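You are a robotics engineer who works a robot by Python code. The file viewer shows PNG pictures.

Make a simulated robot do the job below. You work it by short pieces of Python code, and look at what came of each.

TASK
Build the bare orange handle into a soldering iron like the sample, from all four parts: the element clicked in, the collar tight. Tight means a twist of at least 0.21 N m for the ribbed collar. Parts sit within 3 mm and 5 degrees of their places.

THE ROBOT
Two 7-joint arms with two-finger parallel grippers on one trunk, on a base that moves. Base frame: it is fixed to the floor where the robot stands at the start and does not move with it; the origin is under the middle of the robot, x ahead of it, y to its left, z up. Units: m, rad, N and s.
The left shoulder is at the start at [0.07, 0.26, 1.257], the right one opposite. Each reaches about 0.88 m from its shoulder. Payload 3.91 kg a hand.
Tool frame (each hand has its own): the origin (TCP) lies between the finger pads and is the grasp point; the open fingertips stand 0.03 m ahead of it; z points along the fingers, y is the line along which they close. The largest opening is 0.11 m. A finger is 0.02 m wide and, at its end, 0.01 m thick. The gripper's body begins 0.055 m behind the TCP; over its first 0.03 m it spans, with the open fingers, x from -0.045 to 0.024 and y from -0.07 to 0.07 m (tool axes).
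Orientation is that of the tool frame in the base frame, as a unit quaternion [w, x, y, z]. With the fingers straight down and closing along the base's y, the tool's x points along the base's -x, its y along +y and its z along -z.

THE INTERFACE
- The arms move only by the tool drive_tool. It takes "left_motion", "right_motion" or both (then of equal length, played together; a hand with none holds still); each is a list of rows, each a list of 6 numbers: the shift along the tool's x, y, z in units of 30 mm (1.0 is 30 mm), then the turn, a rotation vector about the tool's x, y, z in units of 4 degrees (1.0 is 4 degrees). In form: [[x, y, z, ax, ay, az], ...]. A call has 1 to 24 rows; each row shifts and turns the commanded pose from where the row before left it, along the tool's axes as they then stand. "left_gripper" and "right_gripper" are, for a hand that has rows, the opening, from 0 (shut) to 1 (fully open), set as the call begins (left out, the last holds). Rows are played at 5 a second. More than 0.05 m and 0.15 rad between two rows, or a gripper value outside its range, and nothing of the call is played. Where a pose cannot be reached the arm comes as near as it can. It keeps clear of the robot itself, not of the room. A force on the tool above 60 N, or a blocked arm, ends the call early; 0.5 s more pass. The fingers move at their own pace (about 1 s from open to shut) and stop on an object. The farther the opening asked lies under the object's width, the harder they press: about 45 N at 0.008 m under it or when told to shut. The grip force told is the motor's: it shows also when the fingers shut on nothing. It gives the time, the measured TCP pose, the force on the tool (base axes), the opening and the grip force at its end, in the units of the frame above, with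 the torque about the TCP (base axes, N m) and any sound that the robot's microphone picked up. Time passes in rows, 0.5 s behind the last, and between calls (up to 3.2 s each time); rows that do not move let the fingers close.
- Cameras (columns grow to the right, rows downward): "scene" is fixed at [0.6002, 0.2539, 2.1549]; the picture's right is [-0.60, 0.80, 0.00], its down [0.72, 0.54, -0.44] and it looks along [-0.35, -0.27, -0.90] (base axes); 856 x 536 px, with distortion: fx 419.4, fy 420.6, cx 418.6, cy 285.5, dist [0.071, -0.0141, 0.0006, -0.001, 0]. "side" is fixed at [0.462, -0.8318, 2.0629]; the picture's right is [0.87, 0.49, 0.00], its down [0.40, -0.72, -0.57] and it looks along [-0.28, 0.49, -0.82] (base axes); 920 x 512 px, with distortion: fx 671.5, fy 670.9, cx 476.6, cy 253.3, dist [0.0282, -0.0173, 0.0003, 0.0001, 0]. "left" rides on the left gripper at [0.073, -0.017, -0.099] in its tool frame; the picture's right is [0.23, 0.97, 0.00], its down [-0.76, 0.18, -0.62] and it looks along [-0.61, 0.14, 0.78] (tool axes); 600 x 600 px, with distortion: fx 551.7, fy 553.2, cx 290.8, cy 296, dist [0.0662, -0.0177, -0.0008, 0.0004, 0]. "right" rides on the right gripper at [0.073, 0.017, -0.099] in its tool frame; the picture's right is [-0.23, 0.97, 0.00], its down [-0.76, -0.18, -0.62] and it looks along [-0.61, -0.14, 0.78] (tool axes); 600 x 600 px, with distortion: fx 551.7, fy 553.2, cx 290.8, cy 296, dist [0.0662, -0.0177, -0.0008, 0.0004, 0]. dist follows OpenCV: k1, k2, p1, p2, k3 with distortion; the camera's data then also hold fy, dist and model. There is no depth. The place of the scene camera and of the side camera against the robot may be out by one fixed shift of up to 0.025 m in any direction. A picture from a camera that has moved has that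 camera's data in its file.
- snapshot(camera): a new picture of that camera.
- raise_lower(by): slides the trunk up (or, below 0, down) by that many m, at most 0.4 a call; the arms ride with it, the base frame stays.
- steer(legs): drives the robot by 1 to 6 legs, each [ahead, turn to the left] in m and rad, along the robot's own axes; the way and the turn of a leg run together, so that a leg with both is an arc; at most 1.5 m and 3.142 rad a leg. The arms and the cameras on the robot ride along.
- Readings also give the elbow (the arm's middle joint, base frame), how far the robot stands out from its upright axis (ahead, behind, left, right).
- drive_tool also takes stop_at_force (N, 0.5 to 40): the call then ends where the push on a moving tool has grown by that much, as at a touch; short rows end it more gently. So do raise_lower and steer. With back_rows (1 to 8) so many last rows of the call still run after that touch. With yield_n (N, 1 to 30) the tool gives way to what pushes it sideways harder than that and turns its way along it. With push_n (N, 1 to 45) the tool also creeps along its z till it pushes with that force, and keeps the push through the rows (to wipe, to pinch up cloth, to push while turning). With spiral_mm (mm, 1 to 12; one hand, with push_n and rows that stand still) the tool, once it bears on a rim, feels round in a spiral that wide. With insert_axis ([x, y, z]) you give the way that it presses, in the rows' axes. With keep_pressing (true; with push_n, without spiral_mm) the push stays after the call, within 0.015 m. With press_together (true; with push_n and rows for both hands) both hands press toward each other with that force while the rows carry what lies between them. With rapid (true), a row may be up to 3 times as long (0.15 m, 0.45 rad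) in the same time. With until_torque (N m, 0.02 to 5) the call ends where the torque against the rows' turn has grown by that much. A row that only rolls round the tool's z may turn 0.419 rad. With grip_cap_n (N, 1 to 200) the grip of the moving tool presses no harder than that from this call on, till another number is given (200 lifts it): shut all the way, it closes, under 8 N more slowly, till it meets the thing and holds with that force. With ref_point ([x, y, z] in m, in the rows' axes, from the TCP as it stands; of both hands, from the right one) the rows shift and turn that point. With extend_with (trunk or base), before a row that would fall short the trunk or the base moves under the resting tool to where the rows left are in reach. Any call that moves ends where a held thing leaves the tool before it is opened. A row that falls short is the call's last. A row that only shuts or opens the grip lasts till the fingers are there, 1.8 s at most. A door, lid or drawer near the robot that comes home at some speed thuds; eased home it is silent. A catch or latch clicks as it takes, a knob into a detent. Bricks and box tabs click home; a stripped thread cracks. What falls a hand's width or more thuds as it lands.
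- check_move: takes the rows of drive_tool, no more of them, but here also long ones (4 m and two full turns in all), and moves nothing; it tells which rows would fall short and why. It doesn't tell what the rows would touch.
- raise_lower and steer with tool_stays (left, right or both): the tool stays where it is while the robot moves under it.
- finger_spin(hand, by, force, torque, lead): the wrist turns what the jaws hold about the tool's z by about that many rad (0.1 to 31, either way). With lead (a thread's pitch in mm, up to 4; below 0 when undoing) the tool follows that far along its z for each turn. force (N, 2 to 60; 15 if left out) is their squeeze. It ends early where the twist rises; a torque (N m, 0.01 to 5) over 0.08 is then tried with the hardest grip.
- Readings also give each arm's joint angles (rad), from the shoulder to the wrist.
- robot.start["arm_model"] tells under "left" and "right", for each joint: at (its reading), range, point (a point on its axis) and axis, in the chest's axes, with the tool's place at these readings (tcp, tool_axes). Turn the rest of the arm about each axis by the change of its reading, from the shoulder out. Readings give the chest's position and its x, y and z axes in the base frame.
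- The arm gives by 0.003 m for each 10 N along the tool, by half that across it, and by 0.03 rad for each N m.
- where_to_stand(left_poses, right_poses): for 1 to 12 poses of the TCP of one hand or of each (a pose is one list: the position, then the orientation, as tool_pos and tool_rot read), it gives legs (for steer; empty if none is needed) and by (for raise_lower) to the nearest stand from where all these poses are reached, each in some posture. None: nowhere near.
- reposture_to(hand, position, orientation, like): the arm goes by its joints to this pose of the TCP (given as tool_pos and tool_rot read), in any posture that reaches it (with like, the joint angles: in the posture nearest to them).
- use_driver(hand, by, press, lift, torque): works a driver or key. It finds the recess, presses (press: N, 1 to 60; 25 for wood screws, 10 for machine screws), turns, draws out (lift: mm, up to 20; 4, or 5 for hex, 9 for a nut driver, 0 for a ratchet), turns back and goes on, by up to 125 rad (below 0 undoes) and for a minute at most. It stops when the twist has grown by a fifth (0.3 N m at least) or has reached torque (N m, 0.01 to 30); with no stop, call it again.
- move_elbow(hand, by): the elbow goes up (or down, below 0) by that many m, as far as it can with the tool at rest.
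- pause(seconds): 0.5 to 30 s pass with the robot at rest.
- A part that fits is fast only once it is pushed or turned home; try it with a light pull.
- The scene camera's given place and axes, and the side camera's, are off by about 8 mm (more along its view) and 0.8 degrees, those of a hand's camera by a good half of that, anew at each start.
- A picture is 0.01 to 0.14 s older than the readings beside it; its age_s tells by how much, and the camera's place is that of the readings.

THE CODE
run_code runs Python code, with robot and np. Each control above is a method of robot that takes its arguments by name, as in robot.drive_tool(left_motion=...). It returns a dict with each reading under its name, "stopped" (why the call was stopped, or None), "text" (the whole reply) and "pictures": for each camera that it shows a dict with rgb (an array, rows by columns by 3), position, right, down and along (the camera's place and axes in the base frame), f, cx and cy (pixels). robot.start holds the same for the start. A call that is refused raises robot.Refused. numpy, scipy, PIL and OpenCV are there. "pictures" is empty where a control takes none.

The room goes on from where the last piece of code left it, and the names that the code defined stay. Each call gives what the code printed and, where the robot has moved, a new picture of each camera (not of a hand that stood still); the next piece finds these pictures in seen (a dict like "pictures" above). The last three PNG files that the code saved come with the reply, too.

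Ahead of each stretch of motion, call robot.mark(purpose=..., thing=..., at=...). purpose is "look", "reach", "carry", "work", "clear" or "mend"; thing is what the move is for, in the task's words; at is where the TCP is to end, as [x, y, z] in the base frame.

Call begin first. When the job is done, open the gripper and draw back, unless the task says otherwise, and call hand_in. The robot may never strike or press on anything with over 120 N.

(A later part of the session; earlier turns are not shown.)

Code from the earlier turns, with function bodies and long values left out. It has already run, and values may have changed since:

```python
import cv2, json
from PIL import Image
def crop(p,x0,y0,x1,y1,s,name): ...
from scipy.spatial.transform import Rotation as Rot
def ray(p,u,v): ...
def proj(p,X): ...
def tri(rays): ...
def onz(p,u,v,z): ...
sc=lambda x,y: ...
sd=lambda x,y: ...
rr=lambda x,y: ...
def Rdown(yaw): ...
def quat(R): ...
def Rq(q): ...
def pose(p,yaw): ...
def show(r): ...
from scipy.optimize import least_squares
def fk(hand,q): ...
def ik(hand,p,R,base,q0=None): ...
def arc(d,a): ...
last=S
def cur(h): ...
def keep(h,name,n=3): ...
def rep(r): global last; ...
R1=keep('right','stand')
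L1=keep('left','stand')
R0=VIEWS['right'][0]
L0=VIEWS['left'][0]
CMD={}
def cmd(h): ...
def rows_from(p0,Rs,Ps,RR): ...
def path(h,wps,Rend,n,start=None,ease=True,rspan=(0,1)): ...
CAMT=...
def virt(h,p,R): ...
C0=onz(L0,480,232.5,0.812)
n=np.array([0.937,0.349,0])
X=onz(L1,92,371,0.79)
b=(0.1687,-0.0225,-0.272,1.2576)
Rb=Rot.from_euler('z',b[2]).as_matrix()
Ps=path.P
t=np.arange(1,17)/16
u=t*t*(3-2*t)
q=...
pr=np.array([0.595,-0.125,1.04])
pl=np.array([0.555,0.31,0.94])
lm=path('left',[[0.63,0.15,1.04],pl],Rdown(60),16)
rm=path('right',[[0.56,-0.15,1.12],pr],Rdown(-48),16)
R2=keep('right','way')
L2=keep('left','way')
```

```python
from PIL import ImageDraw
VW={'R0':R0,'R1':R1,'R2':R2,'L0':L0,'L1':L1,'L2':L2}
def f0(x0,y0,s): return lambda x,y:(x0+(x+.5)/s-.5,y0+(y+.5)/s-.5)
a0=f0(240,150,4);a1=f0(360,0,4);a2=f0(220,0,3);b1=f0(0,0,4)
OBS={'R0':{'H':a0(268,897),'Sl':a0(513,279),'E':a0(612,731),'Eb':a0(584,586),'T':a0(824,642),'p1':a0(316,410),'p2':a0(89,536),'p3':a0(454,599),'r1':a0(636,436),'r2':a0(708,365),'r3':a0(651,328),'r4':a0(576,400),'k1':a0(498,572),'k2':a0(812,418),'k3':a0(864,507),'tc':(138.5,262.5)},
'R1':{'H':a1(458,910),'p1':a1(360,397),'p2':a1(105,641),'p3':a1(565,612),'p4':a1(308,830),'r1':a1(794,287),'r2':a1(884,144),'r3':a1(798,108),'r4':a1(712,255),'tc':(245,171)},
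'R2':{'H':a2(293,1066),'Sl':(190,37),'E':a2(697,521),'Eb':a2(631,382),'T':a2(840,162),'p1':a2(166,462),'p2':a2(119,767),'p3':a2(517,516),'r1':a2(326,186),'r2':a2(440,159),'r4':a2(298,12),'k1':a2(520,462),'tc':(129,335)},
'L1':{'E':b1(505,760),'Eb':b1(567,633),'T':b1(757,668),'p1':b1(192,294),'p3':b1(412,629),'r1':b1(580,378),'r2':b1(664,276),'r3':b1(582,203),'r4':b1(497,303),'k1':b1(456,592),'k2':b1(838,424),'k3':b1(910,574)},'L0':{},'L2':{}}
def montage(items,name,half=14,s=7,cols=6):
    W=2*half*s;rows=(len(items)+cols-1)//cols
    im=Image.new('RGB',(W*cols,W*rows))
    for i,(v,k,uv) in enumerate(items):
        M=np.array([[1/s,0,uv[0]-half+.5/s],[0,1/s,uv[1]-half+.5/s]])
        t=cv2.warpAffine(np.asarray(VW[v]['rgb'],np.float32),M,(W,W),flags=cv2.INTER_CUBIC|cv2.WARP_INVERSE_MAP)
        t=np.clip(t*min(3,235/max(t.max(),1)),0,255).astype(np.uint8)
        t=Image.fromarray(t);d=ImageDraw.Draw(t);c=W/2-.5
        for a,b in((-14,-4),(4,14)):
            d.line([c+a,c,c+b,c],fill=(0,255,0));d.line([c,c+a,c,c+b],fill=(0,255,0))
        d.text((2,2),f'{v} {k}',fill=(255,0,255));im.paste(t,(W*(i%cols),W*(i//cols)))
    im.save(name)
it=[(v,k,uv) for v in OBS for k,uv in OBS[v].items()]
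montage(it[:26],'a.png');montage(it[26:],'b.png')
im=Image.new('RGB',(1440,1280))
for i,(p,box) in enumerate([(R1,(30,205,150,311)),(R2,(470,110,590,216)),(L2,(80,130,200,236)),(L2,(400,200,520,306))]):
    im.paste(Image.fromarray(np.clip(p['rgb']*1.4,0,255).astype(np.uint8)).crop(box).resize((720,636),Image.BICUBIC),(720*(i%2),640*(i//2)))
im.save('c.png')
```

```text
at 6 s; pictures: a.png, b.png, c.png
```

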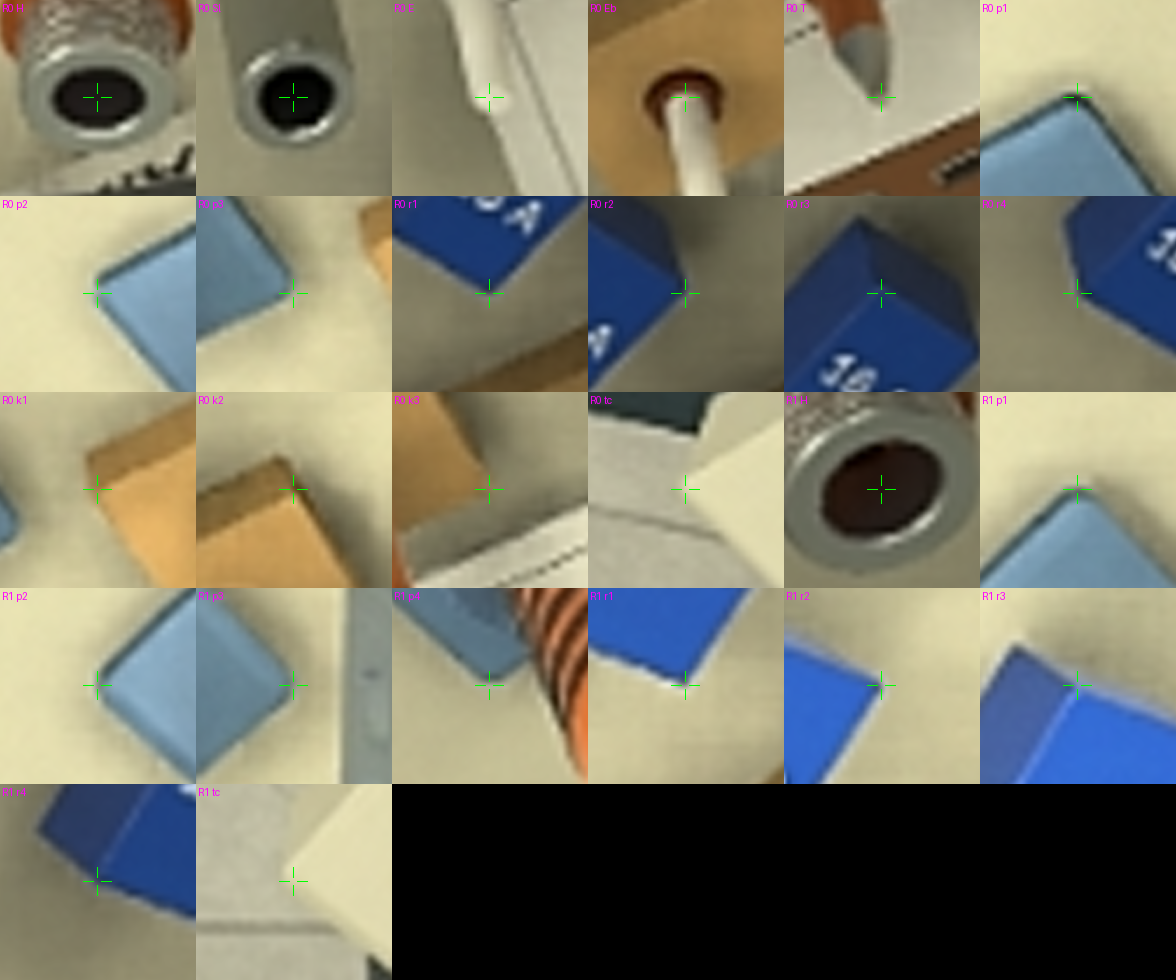

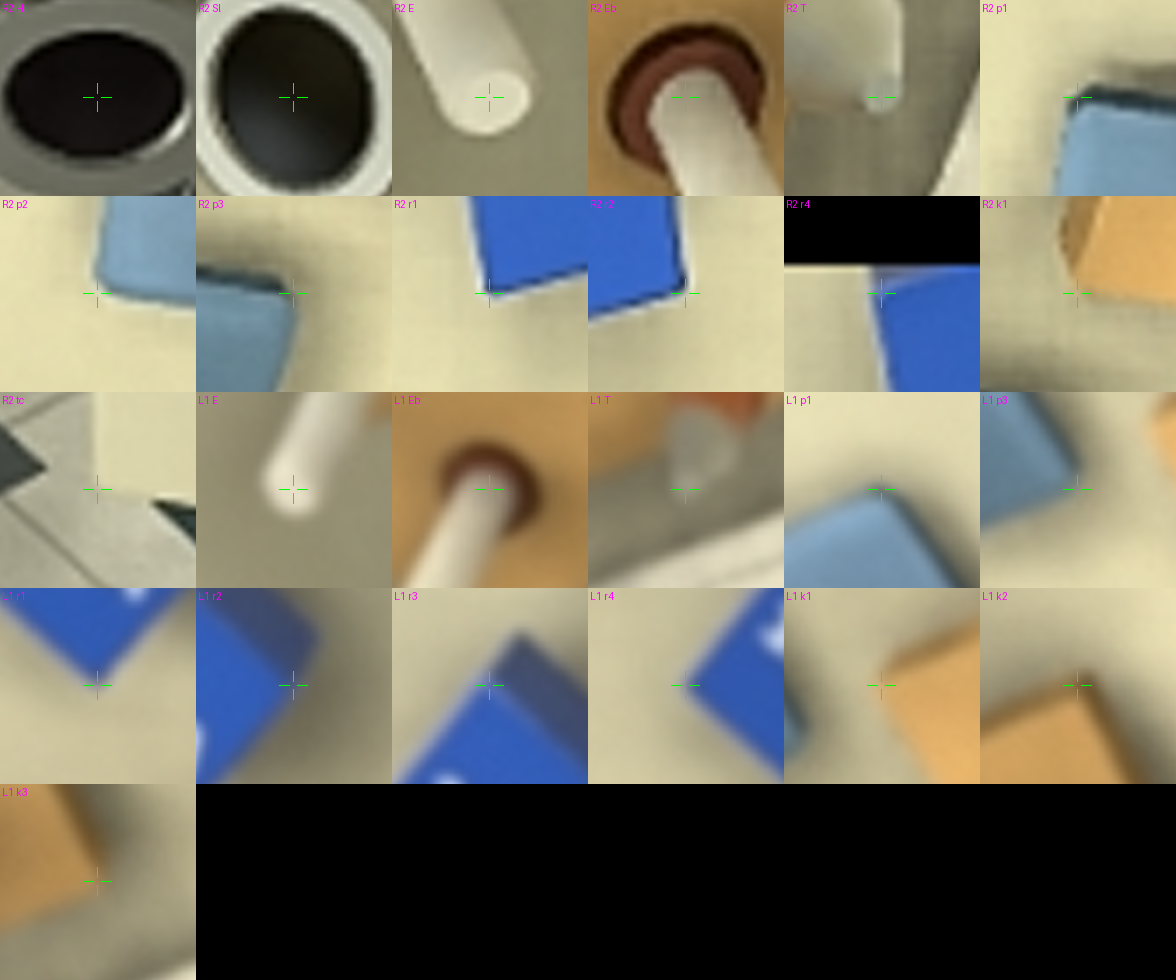

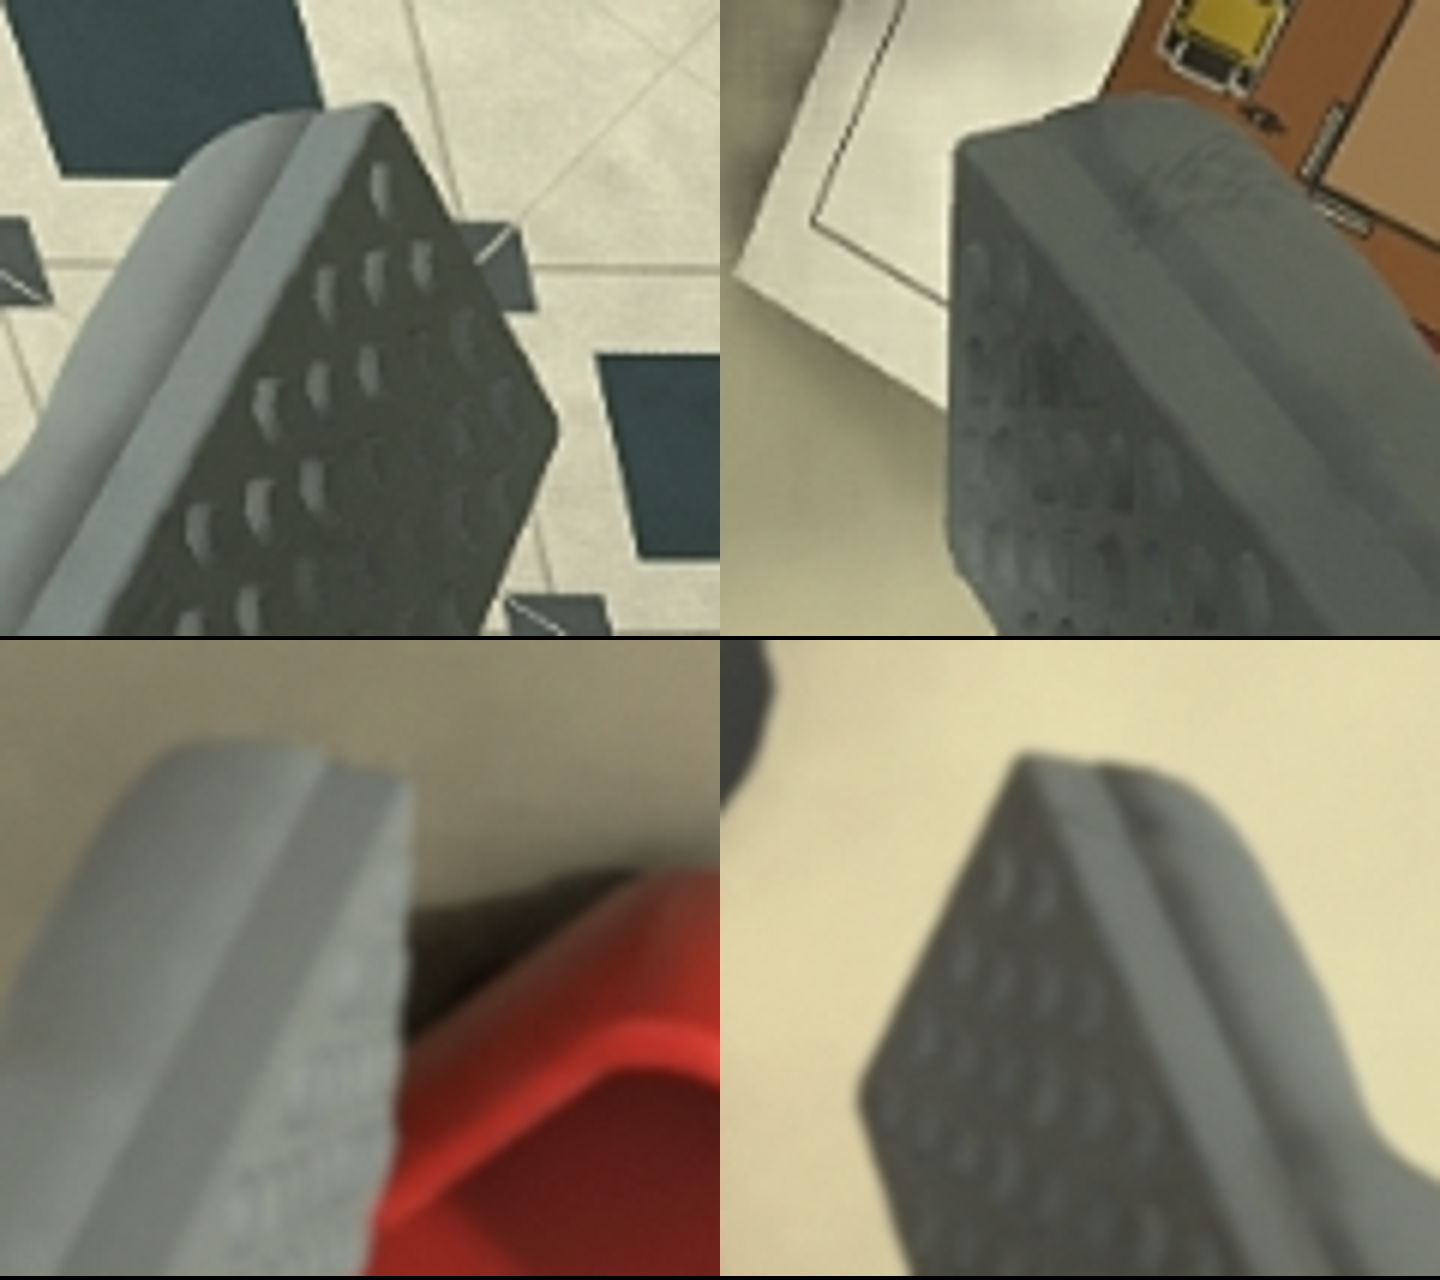

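```python
def nudge(v,k,dx,dy,s=7): OBS[v][k]=(OBS[v][k][0]+dx/s,OBS[v][k][1]+dy/s)
nudge('R0','E',2,2);nudge('R0','Sl',2,0);nudge('R0','H',1,1);nudge('R0','tc',2,-7);nudge('R1','tc',-9,-1);nudge('R2','tc',-3,3)
nudge('R2','H',-3,-2);nudge('R2','E',0,4);nudge('R2','Eb',3,3);nudge('R2','r1',-4,4);nudge('R2','r2',3,0);nudge('R2','r4',-7,0);nudge('R0','k1',-3,3);nudge('R0','k2',3,0);nudge('R2','Sl',1,1)
nudge('L1','k1',2,-3);nudge('L1','r3',0,-6);nudge('L1','r2',-3,-3)
OBS['L0']['C']=(430+400/8-.44,180+422/8-.44);OBS['L2']['C']=(373,209.5)
FING={'right':[(0.11,1,-1,93.8,220.9),(0.11,-1,-1,123.3,275.3),(0.11,1,1,508.6,132.9),(0.11,-1,1,507.1,202.1)],
'left':[(0.0773,1,-1,149.1,152.6),(0.0773,1,1,449.6,217.3),(0.0773,-1,1,422.1,275.9),(0.11,1,-1,*b1(313,548)),(0.11,-1,-1,*b1(317,828))]}
def camR(h):
    t,r,a=CAMT[h];a=a/np.linalg.norm(a);r=r-a*(r@a);r/=np.linalg.norm(r);return np.stack([r,np.cross(a,r),a],1)
hof=lambda v:'right' if v[0]=='R' else 'left'
def tool_from_cam(v):
    p=VW[v];h=hof(v);Rc=Rot.from_matrix(np.stack([p['right'],p['down'],p['along']],1)).as_matrix()
    R=Rc@camR(h).T;return p['position']-R@CAMT[h][0],R
def pix(c):
    c=np.atleast_2d(c);x=c[:,0]/c[:,2];y=c[:,1]/c[:,2];k1,k2,p1,p2,_=R0['dist'];r2=x*x+y*y;g=1+k1*r2+k2*r2*r2
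    return np.stack([551.7*(x*g+2*p1*x*y+p2*(r2+2*x*x))+290.8,553.2*(y*g+p1*(r2+2*y*y)+2*p2*x*y)+296],1)
RV=lambda v:Rot.from_rotvec(v).as_matrix()
PT={};MOUNT={};POSE={};SIG={}
def BA(usef=True,sc=0.0006,verbose=True):
    vs=[v for v in OBS];names=sorted({k for v in vs for k in OBS[v] if sum(k in OBS[w] for w in vs)>1})
    X0=np.array([tri([ray(VW[v],*OBS[v][k]) for v in vs if k in OBS[v]])[0] for k in names])
    T0={v:tool_from_cam(v) for v in vs}
    def un(x):
        M={h:(CAMT[h][0]+x[6*i:6*i+3],RV(x[6*i+3:6*i+6])@camR(h)) for i,h in enumerate(('right','left'))}
        Q={v:(T0[v][0]+x[15+6*i:18+6*i],RV(x[18+6*i:21+6*i])@T0[v][1]) for i,v in enumerate(vs)}
        return M,Q,dict(zip(names,X0+x[15+6*len(vs):].reshape(-1,3)))
    def f(x,dbg=False):
        M,Q,X=un(x);r=[x[0:3]/0.003,x[3:6]/0.006,x[6:9]/0.003,x[9:12]/0.006,x[12:15]/[0.001,0.0005,0.0007]]
        for i,v in enumerate(vs):
            h=hof(v);p,R=Q[v];ks=[k for k in OBS[v] if k in X]
            r+=[x[15+6*i:18+6*i]/sc,x[18+6*i:21+6*i]/(sc*2),(p-VW[v]['tp'])/0.0007,Rot.from_matrix(R@VW[v]['tR'].T).as_rotvec()/0.0015]
            if ks:
                c=((np.array([X[k] for k in ks])-p)@R-M[h][0])@M[h][1];e=pix(c)-np.array([OBS[v][k] for k in ks])
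                r.append((e/np.array([SIG.get(k,0.5) for k in ks])[:,None]).ravel())
                if dbg:print(v,'dcam',(x[15+6*i:18+6*i]*1e3).round(1),'dtool',((p-VW[v]['tp'])*1e3).round(1),'rms',e.std().round(2),{k:z.round(1).tolist() for k,z in zip(ks,e) if abs(z).max()>0.9})
        for h in FING:
            F=np.array(FING[h]);c=np.stack([F[:,1]*(0.01+x[12]),F[:,2]*(F[:,0]/2+x[13]),0*F[:,0]+0.03+x[14]],1)
            e=pix((c-M[h][0])@M[h][1])-F[:,3:]
            if usef:r.append(e.ravel()/0.8)
            if dbg:print(h,'fing',e.round(1).tolist())
        return np.concatenate(r)
    s=least_squares(f,np.zeros(15+6*len(vs)+X0.size),x_scale=1e-3,loss='soft_l1',f_scale=2)
    M,Q,X=un(s.x);MOUNT.update(M);POSE.update(Q);PT.update(X)
    if verbose:
        f(s.x,True);sd_=np.sqrt(np.diag(np.linalg.inv(s.jac.T@s.jac)))
        print('mount',(s.x[:15]*1e3).round(1),'\nsd',(sd_[:15]*1e3).round(1),'cost',s.cost)
        print({k:v.round(4).tolist() for k,v in X.items() if k[0].isupper() or k in('tc','k1')})
SIG.update(p1=1,p2=1,p3=1,p4=1,Eb=1,T=0.8,C=0.8)
BA(False);BA(True)
```

```text
R0 dcam [ 0.5  0.1 -0.5] dtool [-0.4  0.   1.6] rms 0.81 {'r1': [-2.3, 3.6]}
R1 dcam [-0.1  0.4 -0.3] dtool [ 0.1 -0.8  0.3] rms 0.83 {'r2': [-0.5, 2.0], 'r4': [0.1, -2.6]}
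R2 dcam [-0.1  0.7 -0.2] dtool [-0.  -0.7 -0. ] rms 16.56 {'p1': [-0.9, 0.9], 'p3': [0.0, 1.6], 'r1': [24.6, -0.7], 'r2': [-7.8, -56.0], 'r4': [5.6, 57.6]}
L1 dcam [ 0.1  0.6 -0. ] dtool [-0.2 -1.1 -0. ] rms 2.23 {'Eb': [1.1, -0.1], 'p1': [2.0, -0.1], 'p3': [1.0, -1.1], 'r1': [-9.5, -1.8], 'r2': [0.7, 3.6], 'r4': [-0.6, -1.7]}
L0 dcam [0.  0.6 0.9] dtool [-0.  -0.8 -1.3] rms 0.01 {}
L2 dcam [-0.9  0.1  0.4] dtool [ 1.4 -0.1 -0.5] rms 0.01 {}
right fing [[-5.2, -1.1], [-3.2, 2.4], [-0.0, -4.5], [0.3, -1.1]]
left fing [[9.7, 1.9], [3.9, 1.0], [2.4, 1.7], [11.4, 2.2], [10.2, 4.1]]
mount [ 0.2  0.1 -1.3  5.8 -0.   4.7  0.7 -3.4  1.4  1.9 -0.6 -3.5 -0.   0.
  0. ] 
sd [1.6 1.9 2.5 3.2 3.  3.4 1.7 2.5 2.5 4.  4.1 4.4 1.  0.5 0.7] cost 707.2242785840549
{'C': [0.5377, 0.3696, 0.8115], 'E': [0.6965, -0.1376, 0.8704], 'Eb': [0.6965, -0.1375, 0.8077], 'H': [0.6652, -0.228, 0.9408], 'Sl': [0.5502, -0.143, 0.8692], 'T': [0.6763, -0.0808, 0.8719], 'k1': [0.6867, -0.1621, 0.8066], 'tc': [0.5911, -0.4064, 0.7966]}
R0 dcam [ 0.3  0.1 -0.6] dtool [-0.5  0.1  1.4] rms 0.79 {'r1': [-2.2, 3.4]}
R1 dcam [ 0.2  0.4 -0.2] dtool [ 0.4 -0.8  0.3] rms 0.79 {'r2': [-0.5, 2.1], 'r4': [0.1, -2.4]}
R2 dcam [-0.1  0.8 -0.3] dtool [-0.  -0.5 -0.1] rms 16.61 {'p3': [0.0, 1.6], 'r1': [25.7, -0.8], 'r2': [-7.0, -55.7], 'r4': [7.0, 57.7]}
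L1 dcam [-0.   0.4  0.1] dtool [-0.4 -1.3  0. ] rms 2.17 {'Eb': [1.0, 0.1], 'p1': [1.3, -0.0], 'r1': [-9.5, -2.0], 'r2': [0.6, 3.2], 'r4': [-0.6, -1.6]}
L0 dcam [0.  0.8 1. ] dtool [-0.  -0.7 -1.2] rms 0.06 {}
L2 dcam [-1.  -0.   0.3] dtool [ 1.4 -0.2 -0.6] rms 0.08 {}
right fing [[0.0, 0.1], [-0.2, 0.7], [-0.0, 0.0], [0.0, -0.7]]
left fing [[-0.2, -0.2], [0.0, 0.4], [-0.3, -0.2], [0.3, -0.2], [0.2, 0.4]]
mount [ 1.9 -0.5 -3.2  6.1 -1.4  0.5 -0.5 -1.   2.5  4.6  1.3 -2.2 -0.4  0.2
  0. ] 
sd [0.6 0.4 1.  2.2 2.4 1.8 0.7 0.4 1.1 2.  2.6 2.  0.1 0.3 0.7] cost 712.0607409333354
{'C': [0.5367, 0.3692, 0.8129], 'E': [0.6956, -0.1363, 0.8718], 'Eb': [0.6955, -0.1363, 0.8093], 'H': [0.6648, -0.2272, 0.9423], 'Sl': [0.5491, -0.1425, 0.8707], 'T': [0.6751, -0.0796, 0.8735], 'k1': [0.6859, -0.161, 0.808], 'tc': [0.5913, -0.4061, 0.7982]}
at 6 s; pictures: none, as the robot has not moved
```

```python
o=OBS['R2'];o['r4'],o['r1'],o['r3']=o['r1'],o.pop('r2'),o['r4']
BA(True);BA(True,sc=0.0001)
def cam(v,pose=None):
    h=hof(v);p,R=pose or POSE.get(v) or tool_from_cam(v);c=dict(VW[v]);Rc=R@MOUNT[h][1]
    c.update(position=p+R@MOUNT[h][0],right=Rc[:,0],down=Rc[:,1],along=Rc[:,2]);return c
print(tool_from_cam('R2')[0]-pr,tool_from_cam('R1')[0]-R1['tp'],tool_from_cam('L2')[0]-pl,tool_from_cam('L1')[0]-L1['tp'])
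```

```text
R0 dcam [ 0.4  0.  -0.5] dtool [-0.5  0.   1.5] rms 0.28 {}
R1 dcam [ 0.1  0.5 -0.1] dtool [ 0.4 -0.7  0.4] rms 0.31 {}
R2 dcam [-0.2  0.7 -0.3] dtool [-0.1 -0.6 -0.1] rms 0.37 {'p3': [0.2, 1.3]}
L1 dcam [0.1 0.5 0. ] dtool [-0.3 -1.2 -0. ] rms 0.45 {'p1': [0.9, -0.3], 'p3': [0.6, -1.0]}
L0 dcam [0.  0.7 1. ] dtool [-0.  -0.7 -1.2] rms 0.04 {}
L2 dcam [-0.9 -0.   0.3] dtool [ 1.4 -0.2 -0.6] rms 0.07 {}
right fing [[0.1, 0.0], [-0.2, 0.6], [0.0, 0.1], [-0.0, -0.7]]
left fing [[-0.1, -0.2], [0.1, 0.3], [-0.3, -0.2], [0.2, -0.2], [0.1, 0.4]]
mount [ 1.9 -0.8 -3.   4.6 -1.9 -0.6 -0.6 -1.1  2.9  3.8  0.5 -2.4 -0.4  0.1
  0. ] 
sd [0.6 0.4 1.  2.1 2.4 1.7 0.6 0.4 1.1 2.  2.6 1.9 0.1 0.3 0.7] cost 33.8025328216765
{'C': [0.5367, 0.369, 0.8135], 'E': [0.6952, -0.1359, 0.8728], 'Eb': [0.6954, -0.1358, 0.8104], 'H': [0.6644, -0.2265, 0.943], 'Sl': [0.5493, -0.1423, 0.8713], 'T': [0.6749, -0.0795, 0.8743], 'k1': [0.6857, -0.1604, 0.8091], 'tc': [0.5916, -0.4052, 0.7987]}
R0 dcam [ 0. -0. -0.] dtool [-0.8 -0.   2.1] rms 0.3 {}
R1 dcam [0. 0. 0.] dtool [ 0.3 -1.2  0.5] rms 0.32 {}
R2 dcam [-0.  0. -0.] dtool [ 0.  -1.3  0.2] rms 0.36 {'p3': [0.3, 1.2]}
L1 dcam [0. 0. 0.] dtool [-0.4 -1.6 -0. ] rms 0.44 {'p3': [0.4, -1.1]}
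L0 dcam [0. 0. 0.] dtool [-0.1 -1.4 -2.2] rms 0.15 {}
L2 dcam [-0. -0.  0.] dtool [ 2.3 -0.2 -0.9] rms 0.19 {}
right fing [[0.1, 0.3], [-0.1, 0.8], [-0.1, -0.1], [0.0, -0.8]]
left fing [[-0.4, -0.2], [0.1, 0.3], [-0.3, -0.3], [0.4, -0.1], [0.3, 0.5]]
mount [ 2.3 -0.4 -3.6  5.7 -2.4  0.9  0.1 -1.2  2.1  3.9 -0.8 -2.2 -0.3  0.5
  0.1] 
sd [0.5 0.2 0.9 1.2 1.4 1.1 0.5 0.3 1.  1.3 1.4 1.8 0.1 0.3 0.7] cost 42.95113995137889
{'C': [0.5374, 0.3697, 0.812], 'E': [0.6955, -0.1367, 0.873], 'Eb': [0.6957, -0.1367, 0.8104], 'H': [0.6644, -0.2273, 0.9436], 'Sl': [0.5492, -0.1428, 0.8716], 'T': [0.6752, -0.0801, 0.8745], 'k1': [0.6859, -0.1613, 0.8092], 'tc': [0.5912, -0.4063, 0.7994]}
[ 0.0015 -0.0025  0.0005] [ 0.0003 -0.0012  0.0005] [ 0.002   0.0003 -0.0021] [-0.0004 -0.0016 -0.    ]
at 6 s; pictures: none, as the robot has not moved
```

```python
BA(True,sc=0.0005,verbose=False)
NOW={'right':'R2','left':'L2'}
def view(h,name):
    p=keep(h,name);VW[name]=p;NOW[h]=name
    pc,Rc=tool_from_cam(name)
    POSE[name]=(0.6*pc+0.4*p['tp'],RV(0.4*Rot.from_matrix(p['tR']@Rc.T).as_rotvec())@Rc)
    p['q']=np.array(last[h+'_joint angles']);p['gap']=last[h+'_finger_gap']
    print(name,'pose',POSE[name][0],'| cam-cmd',((pc-CMD[h][0])*1e3).round(1),'tool-cmd',((p['tp']-CMD[h][0])*1e3).round(1),'rot mrad',(Rot.from_matrix(Rc@CMD[h][1].T).as_rotvec()*1e3).round(1),(Rot.from_matrix(p['tR']@CMD[h][1].T).as_rotvec()*1e3).round(1))
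    return p
def brief(r,h):
    global last
    last=r;o='left' if h=='right' else 'right'
    print('\n'.join(l for l in r['text'].split('\n') if not l.startswith((o+'_',o+' joints','trunk','robot x','stands','chest axes'))))
def go(h,wps,R,n,grip=None,rspan=(0,1),still=0,ease=True,**kw):
    rows=path(h,wps,R,n,start=POSE[NOW[h]],rspan=rspan,ease=ease)+[[0.]*6]*still
    a={h+'_motion':rows,**kw}
    if grip is not None:a[h+'_gripper']=grip
    CMD[h]=(np.array(wps[-1],float),R)
    brief(robot.drive_tool(**a),h)
E=PT['E'].copy()
tgt=[E[0],E[1],0.922]
robot.mark(purpose='reach',thing='element',at=[float(x) for x in tgt])
go('right',[[0.685,-0.135,0.975],tgt],Rdown(-85),10,grip=0.27)
R3=view('right','R3')
c=cam('R3')
for k in PT:print(k,proj(c,PT[k]).round(1))
crop(R3,0,0,400,300,3,'a.png')
```

```text
time_s: 8.3
right_tool_pos: [0.6967, -0.1379, 0.9228]
right_tool_rot: [0.001, 0.678, 0.735, 0.0]
right_force: [0.4, -0.2, -1.0]
right_torque: [0.0, 0.02, -0.03]
right_finger_gap: 0.03
right_grip_force: 0.0
right_joint angles: [1.656, -0.175, -2.037, 1.223, -1.141, 0.236, -2.063]
right_elbow: [0.5455, -0.3014, 1.2726]
right joints allow a turn about the tool's z of: [5.236, -1.222]
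chest position: [0.1682, -0.0246, 1.2576]
R3 pose [ 0.6962 -0.1377  0.9234] | cam-cmd [ 0.6 -1.5  1.8] tool-cmd [ 1.4 -1.9  0.8] rot mrad [ 0.2 -2.4 -7.5] [-1.4 -1.5 -6.6]
C [-27382.5 -53429.1]
E [292.6 172.8]
Eb [292.9  98.5]
H [236.  561.1]
Sl [-149.4  245.5]
T [171.3 -35.3]
k1 [278.6 160. ]
k2 [ 113.2 -104.5]
k3 [ 210.8 -177.5]
p1 [161.5 249.5]
p2 [245.  355.2]
p3 [305.7 179.6]
r1 [109.2  84.3]
r2 [24.1 28.9]
r3 [ 2.3 76.9]
r4 [ 80.7 129.9]
tc [204.7 486. ]
at 8 s; pictures: scene, right, side, a.png
```

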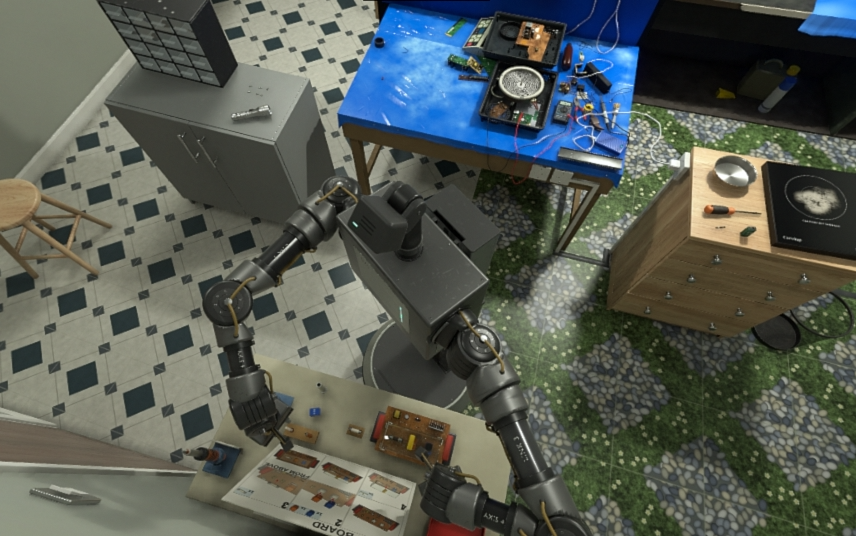

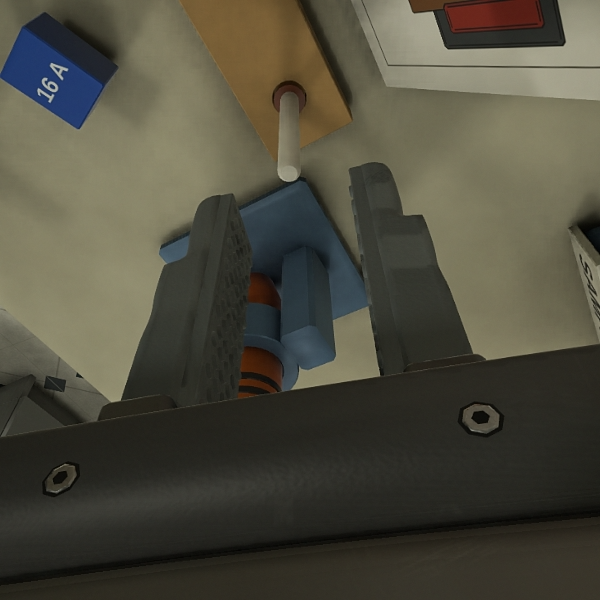

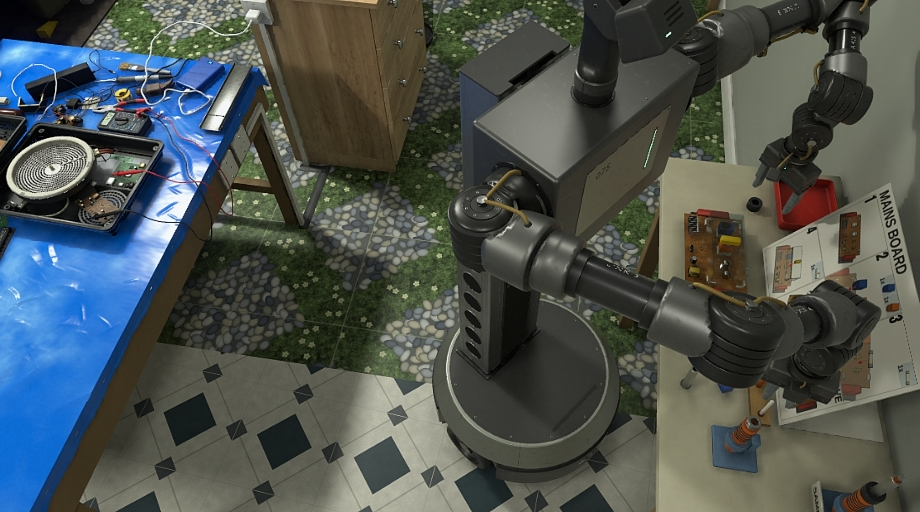

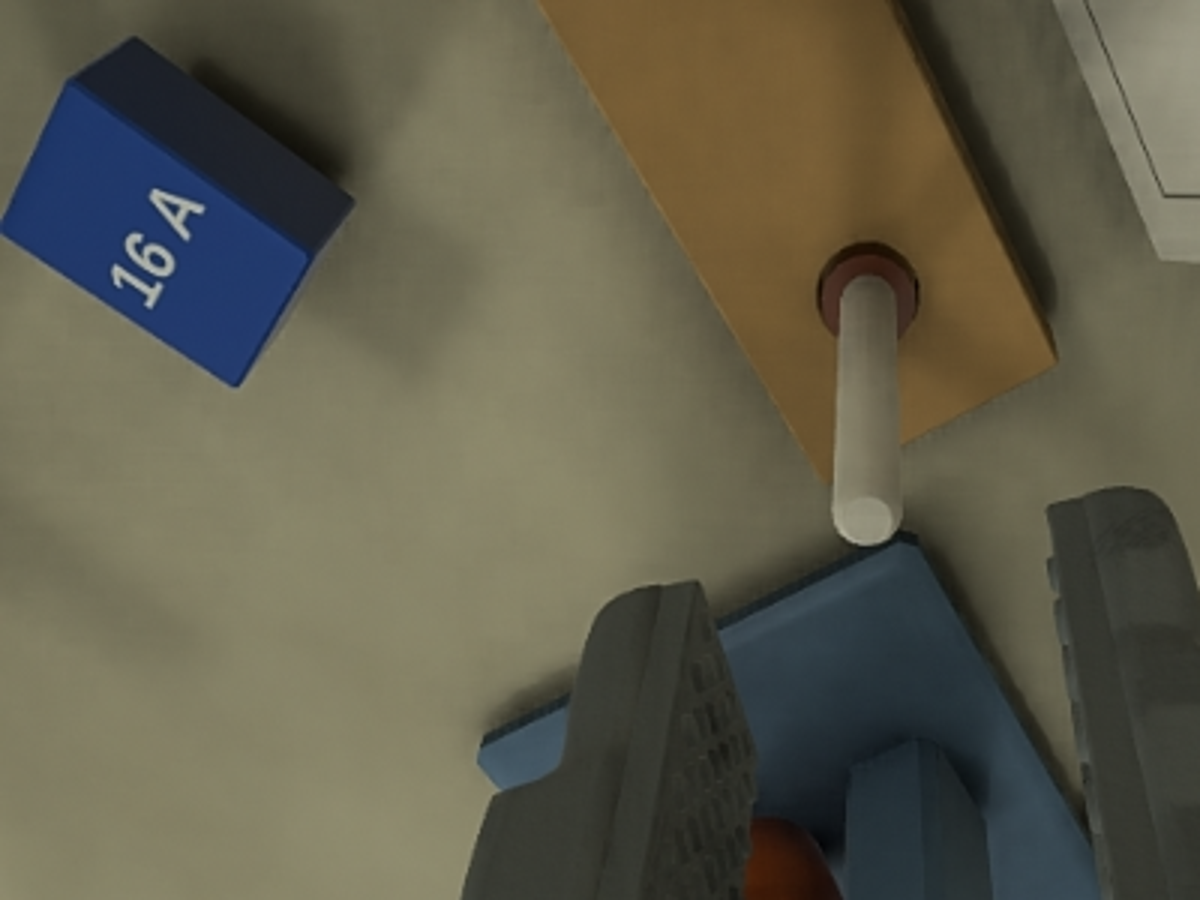

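```python
a3=f0(0,0,3)
OBS['R3']={'E':a3(866,519),'Eb':a3(868,297),'r1':a3(310,255),'r2':a3(70,81),'r3':a3(-2,230),'r4':a3(236,389),'k1':a3(828,485),'p1':a3(475,748),'p3':a3(915,540)}
FING['right']+=[(0.030,1,-1,*a3(698,580)),(0.030,1,1,*a3(1046,507))]
BA(True,sc=0.0005)
montage([('R3',k,uv) for k,uv in OBS['R3'].items()],'a.png')
```

```text
R0 dcam [ 0.3  0.  -0.4] dtool [-0.5  0.   1.7] rms 0.32 {}
R1 dcam [ 0.1  0.5 -0.1] dtool [ 0.4 -0.7  0.5] rms 0.35 {}
R2 dcam [-0.4  0.6 -0.3] dtool [-0.4 -0.7 -0.1] rms 0.42 {'p3': [0.4, 1.6]}
L1 dcam [0.1 0.5 0. ] dtool [-0.3 -1.2 -0. ] rms 0.47 {'p1': [0.9, -0.4], 'k1': [-1.1, 0.7]}
L0 dcam [0.  0.5 0.7] dtool [-0.  -1.  -1.5] rms 0.02 {}
L2 dcam [-0.7  0.   0.3] dtool [ 1.7 -0.2 -0.6] rms 0.02 {}
R3 dcam [ 0.5 -0.4 -0.3] dtool [-0.3  0.   0.6] rms 0.22 {}
right fing [[0.0, 0.1], [-0.3, 0.6], [0.2, 0.5], [0.1, -0.5], [0.4, -0.4], [-0.6, -0.3]]
left fing [[-0.6, -0.2], [0.2, 0.4], [-0.2, -0.4], [0.4, -0.1], [0.1, 0.4]]
mount [ 2.5 -0.9 -3.9  4.2 -2.4 -1.8  0.1 -1.4  1.8  2.9  0.4 -2.7 -0.3  0.6
  0.1] 
sd [0.4 0.3 0.8 1.5 1.8 1.4 0.4 0.3 0.9 1.7 2.1 1.8 0.1 0.2 0.7] cost 44.42395873315017
{'C': [0.5367, 0.3696, 0.8128], 'E': [0.6943, -0.1351, 0.8746], 'Eb': [0.6942, -0.135, 0.8127], 'H': [0.6639, -0.2259, 0.9442], 'Sl': [0.5488, -0.1418, 0.8726], 'T': [0.674, -0.0789, 0.876], 'k1': [0.6848, -0.1598, 0.8114], 'tc': [0.5914, -0.4046, 0.7999]}
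at 8 s; pictures: a.png
```

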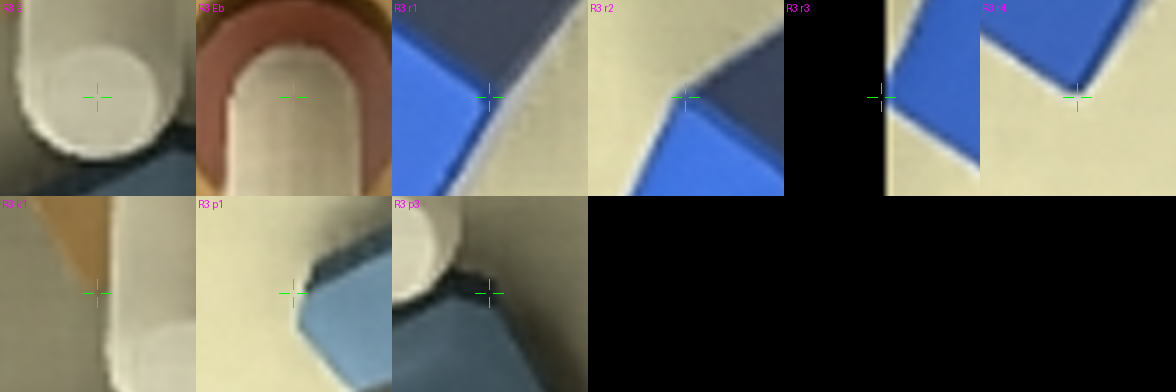

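```python
E=PT['E'].copy()
tgt=[float(E[0]),float(E[1]),0.876]
robot.mark(purpose='reach',thing='element',at=tgt)
go('right',[[E[0],E[1],0.90],tgt],Rdown(-85),5)
R4=view('right','R4')
c=cam('R4')
for k in ('E','Eb','k1','r1','r4','p3'):print(k,proj(c,PT[k]).round(1))
crop(R4,150,80,450,380,4,'a.png')
```

```text
time_s: 9.8
right_tool_pos: [0.692, -0.1335, 0.8748]
right_tool_rot: [0.002, 0.675, 0.738, 0.0]
right_force: [0.2, 0.5, -0.3]
right_torque: [0.03, 0.0, 0.0]
right_finger_gap: 0.03
right_grip_force: 0.1
right_joint angles: [1.567, -0.202, -2.091, 1.161, -1.087, 0.192, -2.091]
right_elbow: [0.5453, -0.2901, 1.2417]
right joints allow a turn about the tool's z of: [5.236, -1.222]
chest position: [0.1682, -0.0241, 1.2576]
R4 pose [ 0.6928 -0.1338  0.8747] | cam-cmd [-0.9  1.1 -1.3] tool-cmd [-2.3  1.6 -1.2] rot mrad [-2.4 -2.1  1.9] [-2.7 -2.9  1.8]
E [304.9 281.4]
Eb [301.1 163.5]
k1 [283.4 230.6]
r1 [ 75.3 153.1]
r4 [ 45.7 202.2]
p3 [316.3 248.1]
at 10 s; pictures: scene, right, side, a.png
```

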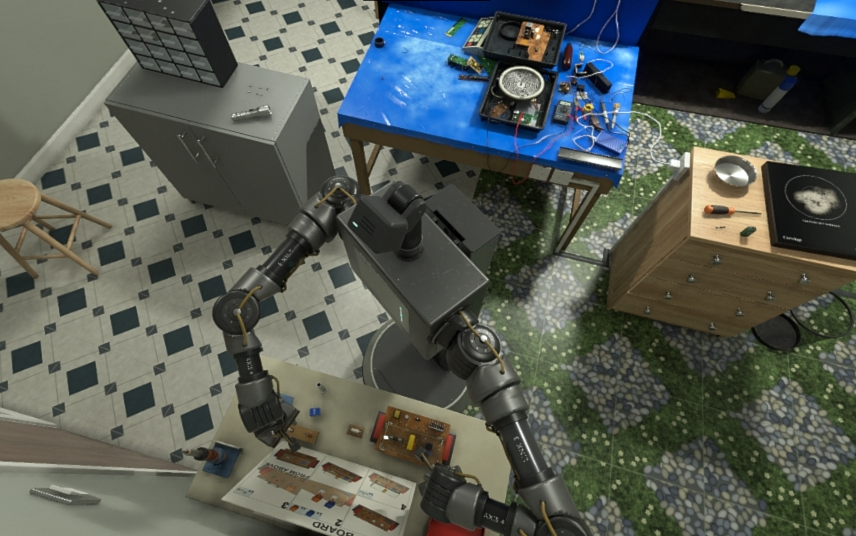

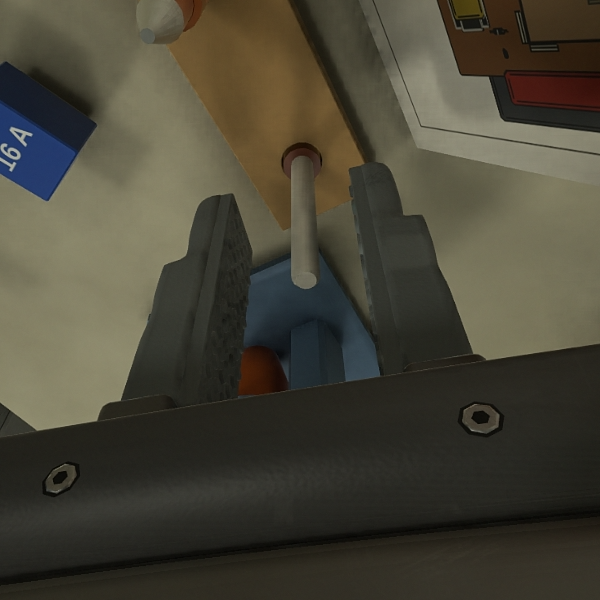

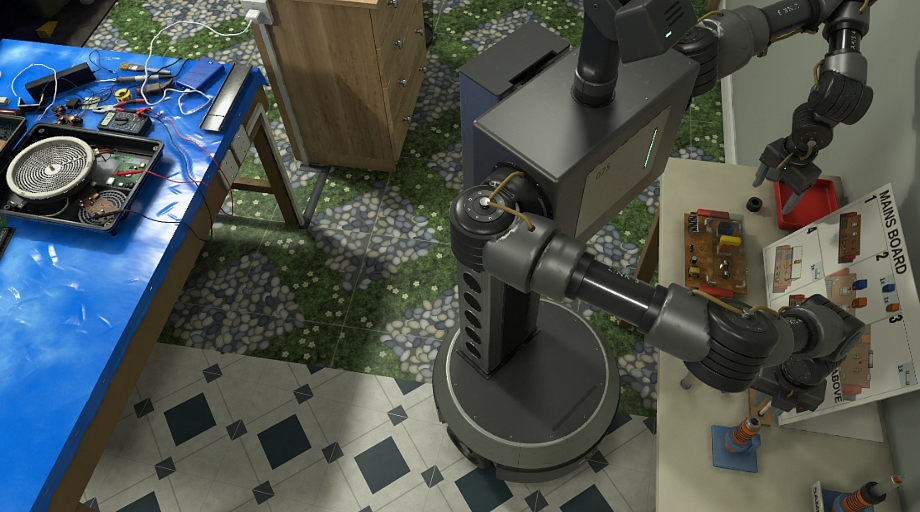

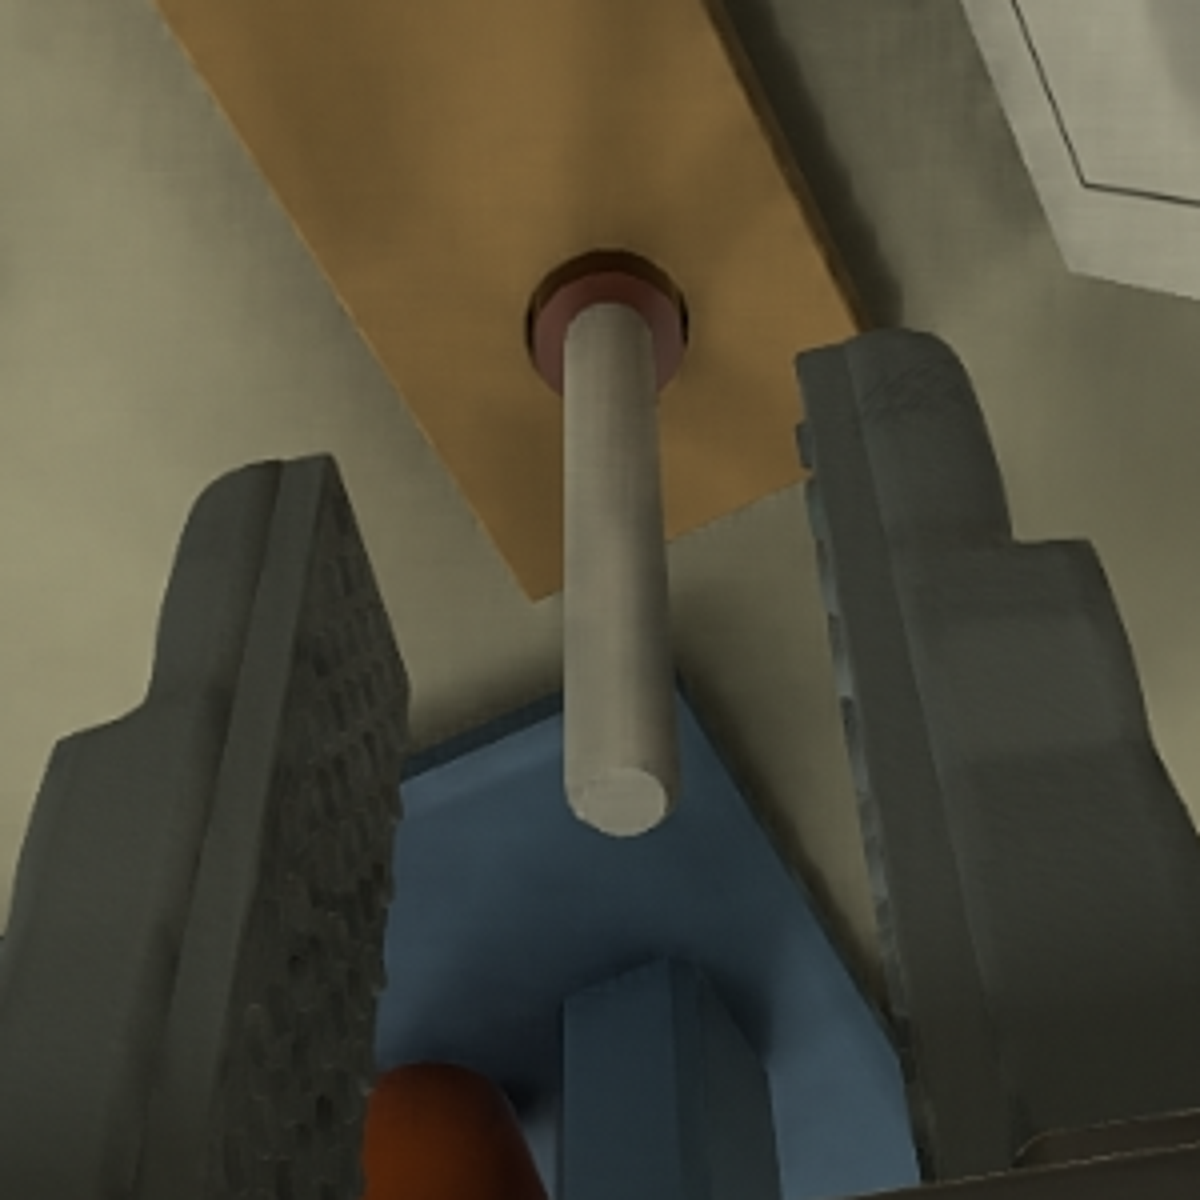

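```python
a4=f0(150,80,4)
OBS['R4']={'E':a4(622,801),'Eb':a4(608,336),'k1':a4(534,603),'r4':(47.5,201),'T':(149,36.5),'p3':a4(672,670)}
FING['right']+=[(0.030,-1,-1,*a4(412,685))]
BA(True,sc=0.0006)
def intool(v,X): p,R=POSE[v];return R.T@(np.array(X)-p)
e=intool('R4',PT['E']);eb=intool('R4',PT['Eb']);print(e,eb)
d=0.75*e+0.25*eb
assert abs(d[1])<0.003
robot.mark(purpose='reach',thing='element',at=tgt)
brief(robot.drive_tool(right_motion=[[float(d[0]*0.7/0.03),float(d[1]*0.85/0.03),0,0,0,0]]+[[0.]*6]*3,right_gripper=0,grip_cap_n=30),'right')
R5=view('right','R5')
crop(R5,150,80,450,380,4,'a.png')
```

```text
R0 dcam [ 0.4  0.1 -0.5] dtool [-0.5  0.1  1.6] rms 0.32 {}
R1 dcam [ 0.1  0.6 -0.1] dtool [ 0.4 -0.7  0.4] rms 0.37 {}
R2 dcam [-0.4  0.7 -0.4] dtool [-0.4 -0.7 -0.2] rms 0.43 {'p3': [0.6, 1.6]}
L1 dcam [0.1 0.6 0. ] dtool [-0.3 -1.  -0. ] rms 0.47 {'p1': [1.0, -0.4], 'k1': [-1.1, 0.7]}
L0 dcam [0.  0.7 0.9] dtool [-0.  -0.8 -1.3] rms 0.02 {}
L2 dcam [-0.9  0.   0.4] dtool [ 1.4 -0.1 -0.6] rms 0.03 {}
R3 dcam [ 0.6 -0.4 -0.7] dtool [-0.2 -0.   0.3] rms 0.24 {}
R4 dcam [-0.6  0.3  0.3] dtool [ 0.8 -0.3  0.2] rms 0.21 {}
right fing [[0.1, -0.0], [-0.3, 0.4], [0.2, 0.5], [0.1, -0.5], [0.6, -0.5], [-0.7, -0.3], [-0.3, 0.3]]
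left fing [[-0.5, -0.2], [0.1, 0.4], [-0.2, -0.4], [0.3, -0.1], [0.1, 0.3]]
mount [ 2.4 -0.8 -3.8  4.8 -1.9 -1.6 -0.1 -1.3  1.9  3.3  0.8 -2.5 -0.3  0.5
  0.1] 
sd [0.4 0.2 0.8 1.5 1.6 1.4 0.4 0.3 0.8 1.7 2.  1.8 0.1 0.2 0.7] cost 45.124143538969555
{'C': [0.5365, 0.3693, 0.8133], 'E': [0.6944, -0.1353, 0.874], 'Eb': [0.6943, -0.1352, 0.8123], 'H': [0.6639, -0.226, 0.9439], 'Sl': [0.5488, -0.1419, 0.8722], 'T': [0.6742, -0.0791, 0.8752], 'k1': [0.6847, -0.1599, 0.8111], 'tc': [0.5913, -0.4048, 0.7997]}
[-0.0017  0.0014  0.001 ] [-0.0014  0.0012  0.0627]
time_s: 11.1
right_tool_pos: [0.6946, -0.1329, 0.8755]
right_tool_rot: [0.002, 0.675, 0.738, -0.001]
right_force: [0.3, 0.6, 0.4]
right_mean force: [-0.01, -0.17, 0.49]
right_torque: [-0.04, 0.02, 0.04]
right_finger_gap: 0.0055
right_grip_force: 31.3
right_joint angles: [1.567, -0.206, -2.094, 1.147, -1.087, 0.201, -2.098]
right_elbow: [0.5453, -0.2879, 1.2413]
right joints allow a turn about the tool's z of: [5.236, -1.222]
chest position: [0.1681, -0.0242, 1.2576]
R5 pose [ 0.6951 -0.1336  0.8759] | cam-cmd [1.1 1.1 0.2] tool-cmd [ 0.3  2.2 -0.5] rot mrad [-1.8 -3.1  1.3] [-4.2 -1.6  1.8]
at 11 s; pictures: scene, right, side, a.png
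```

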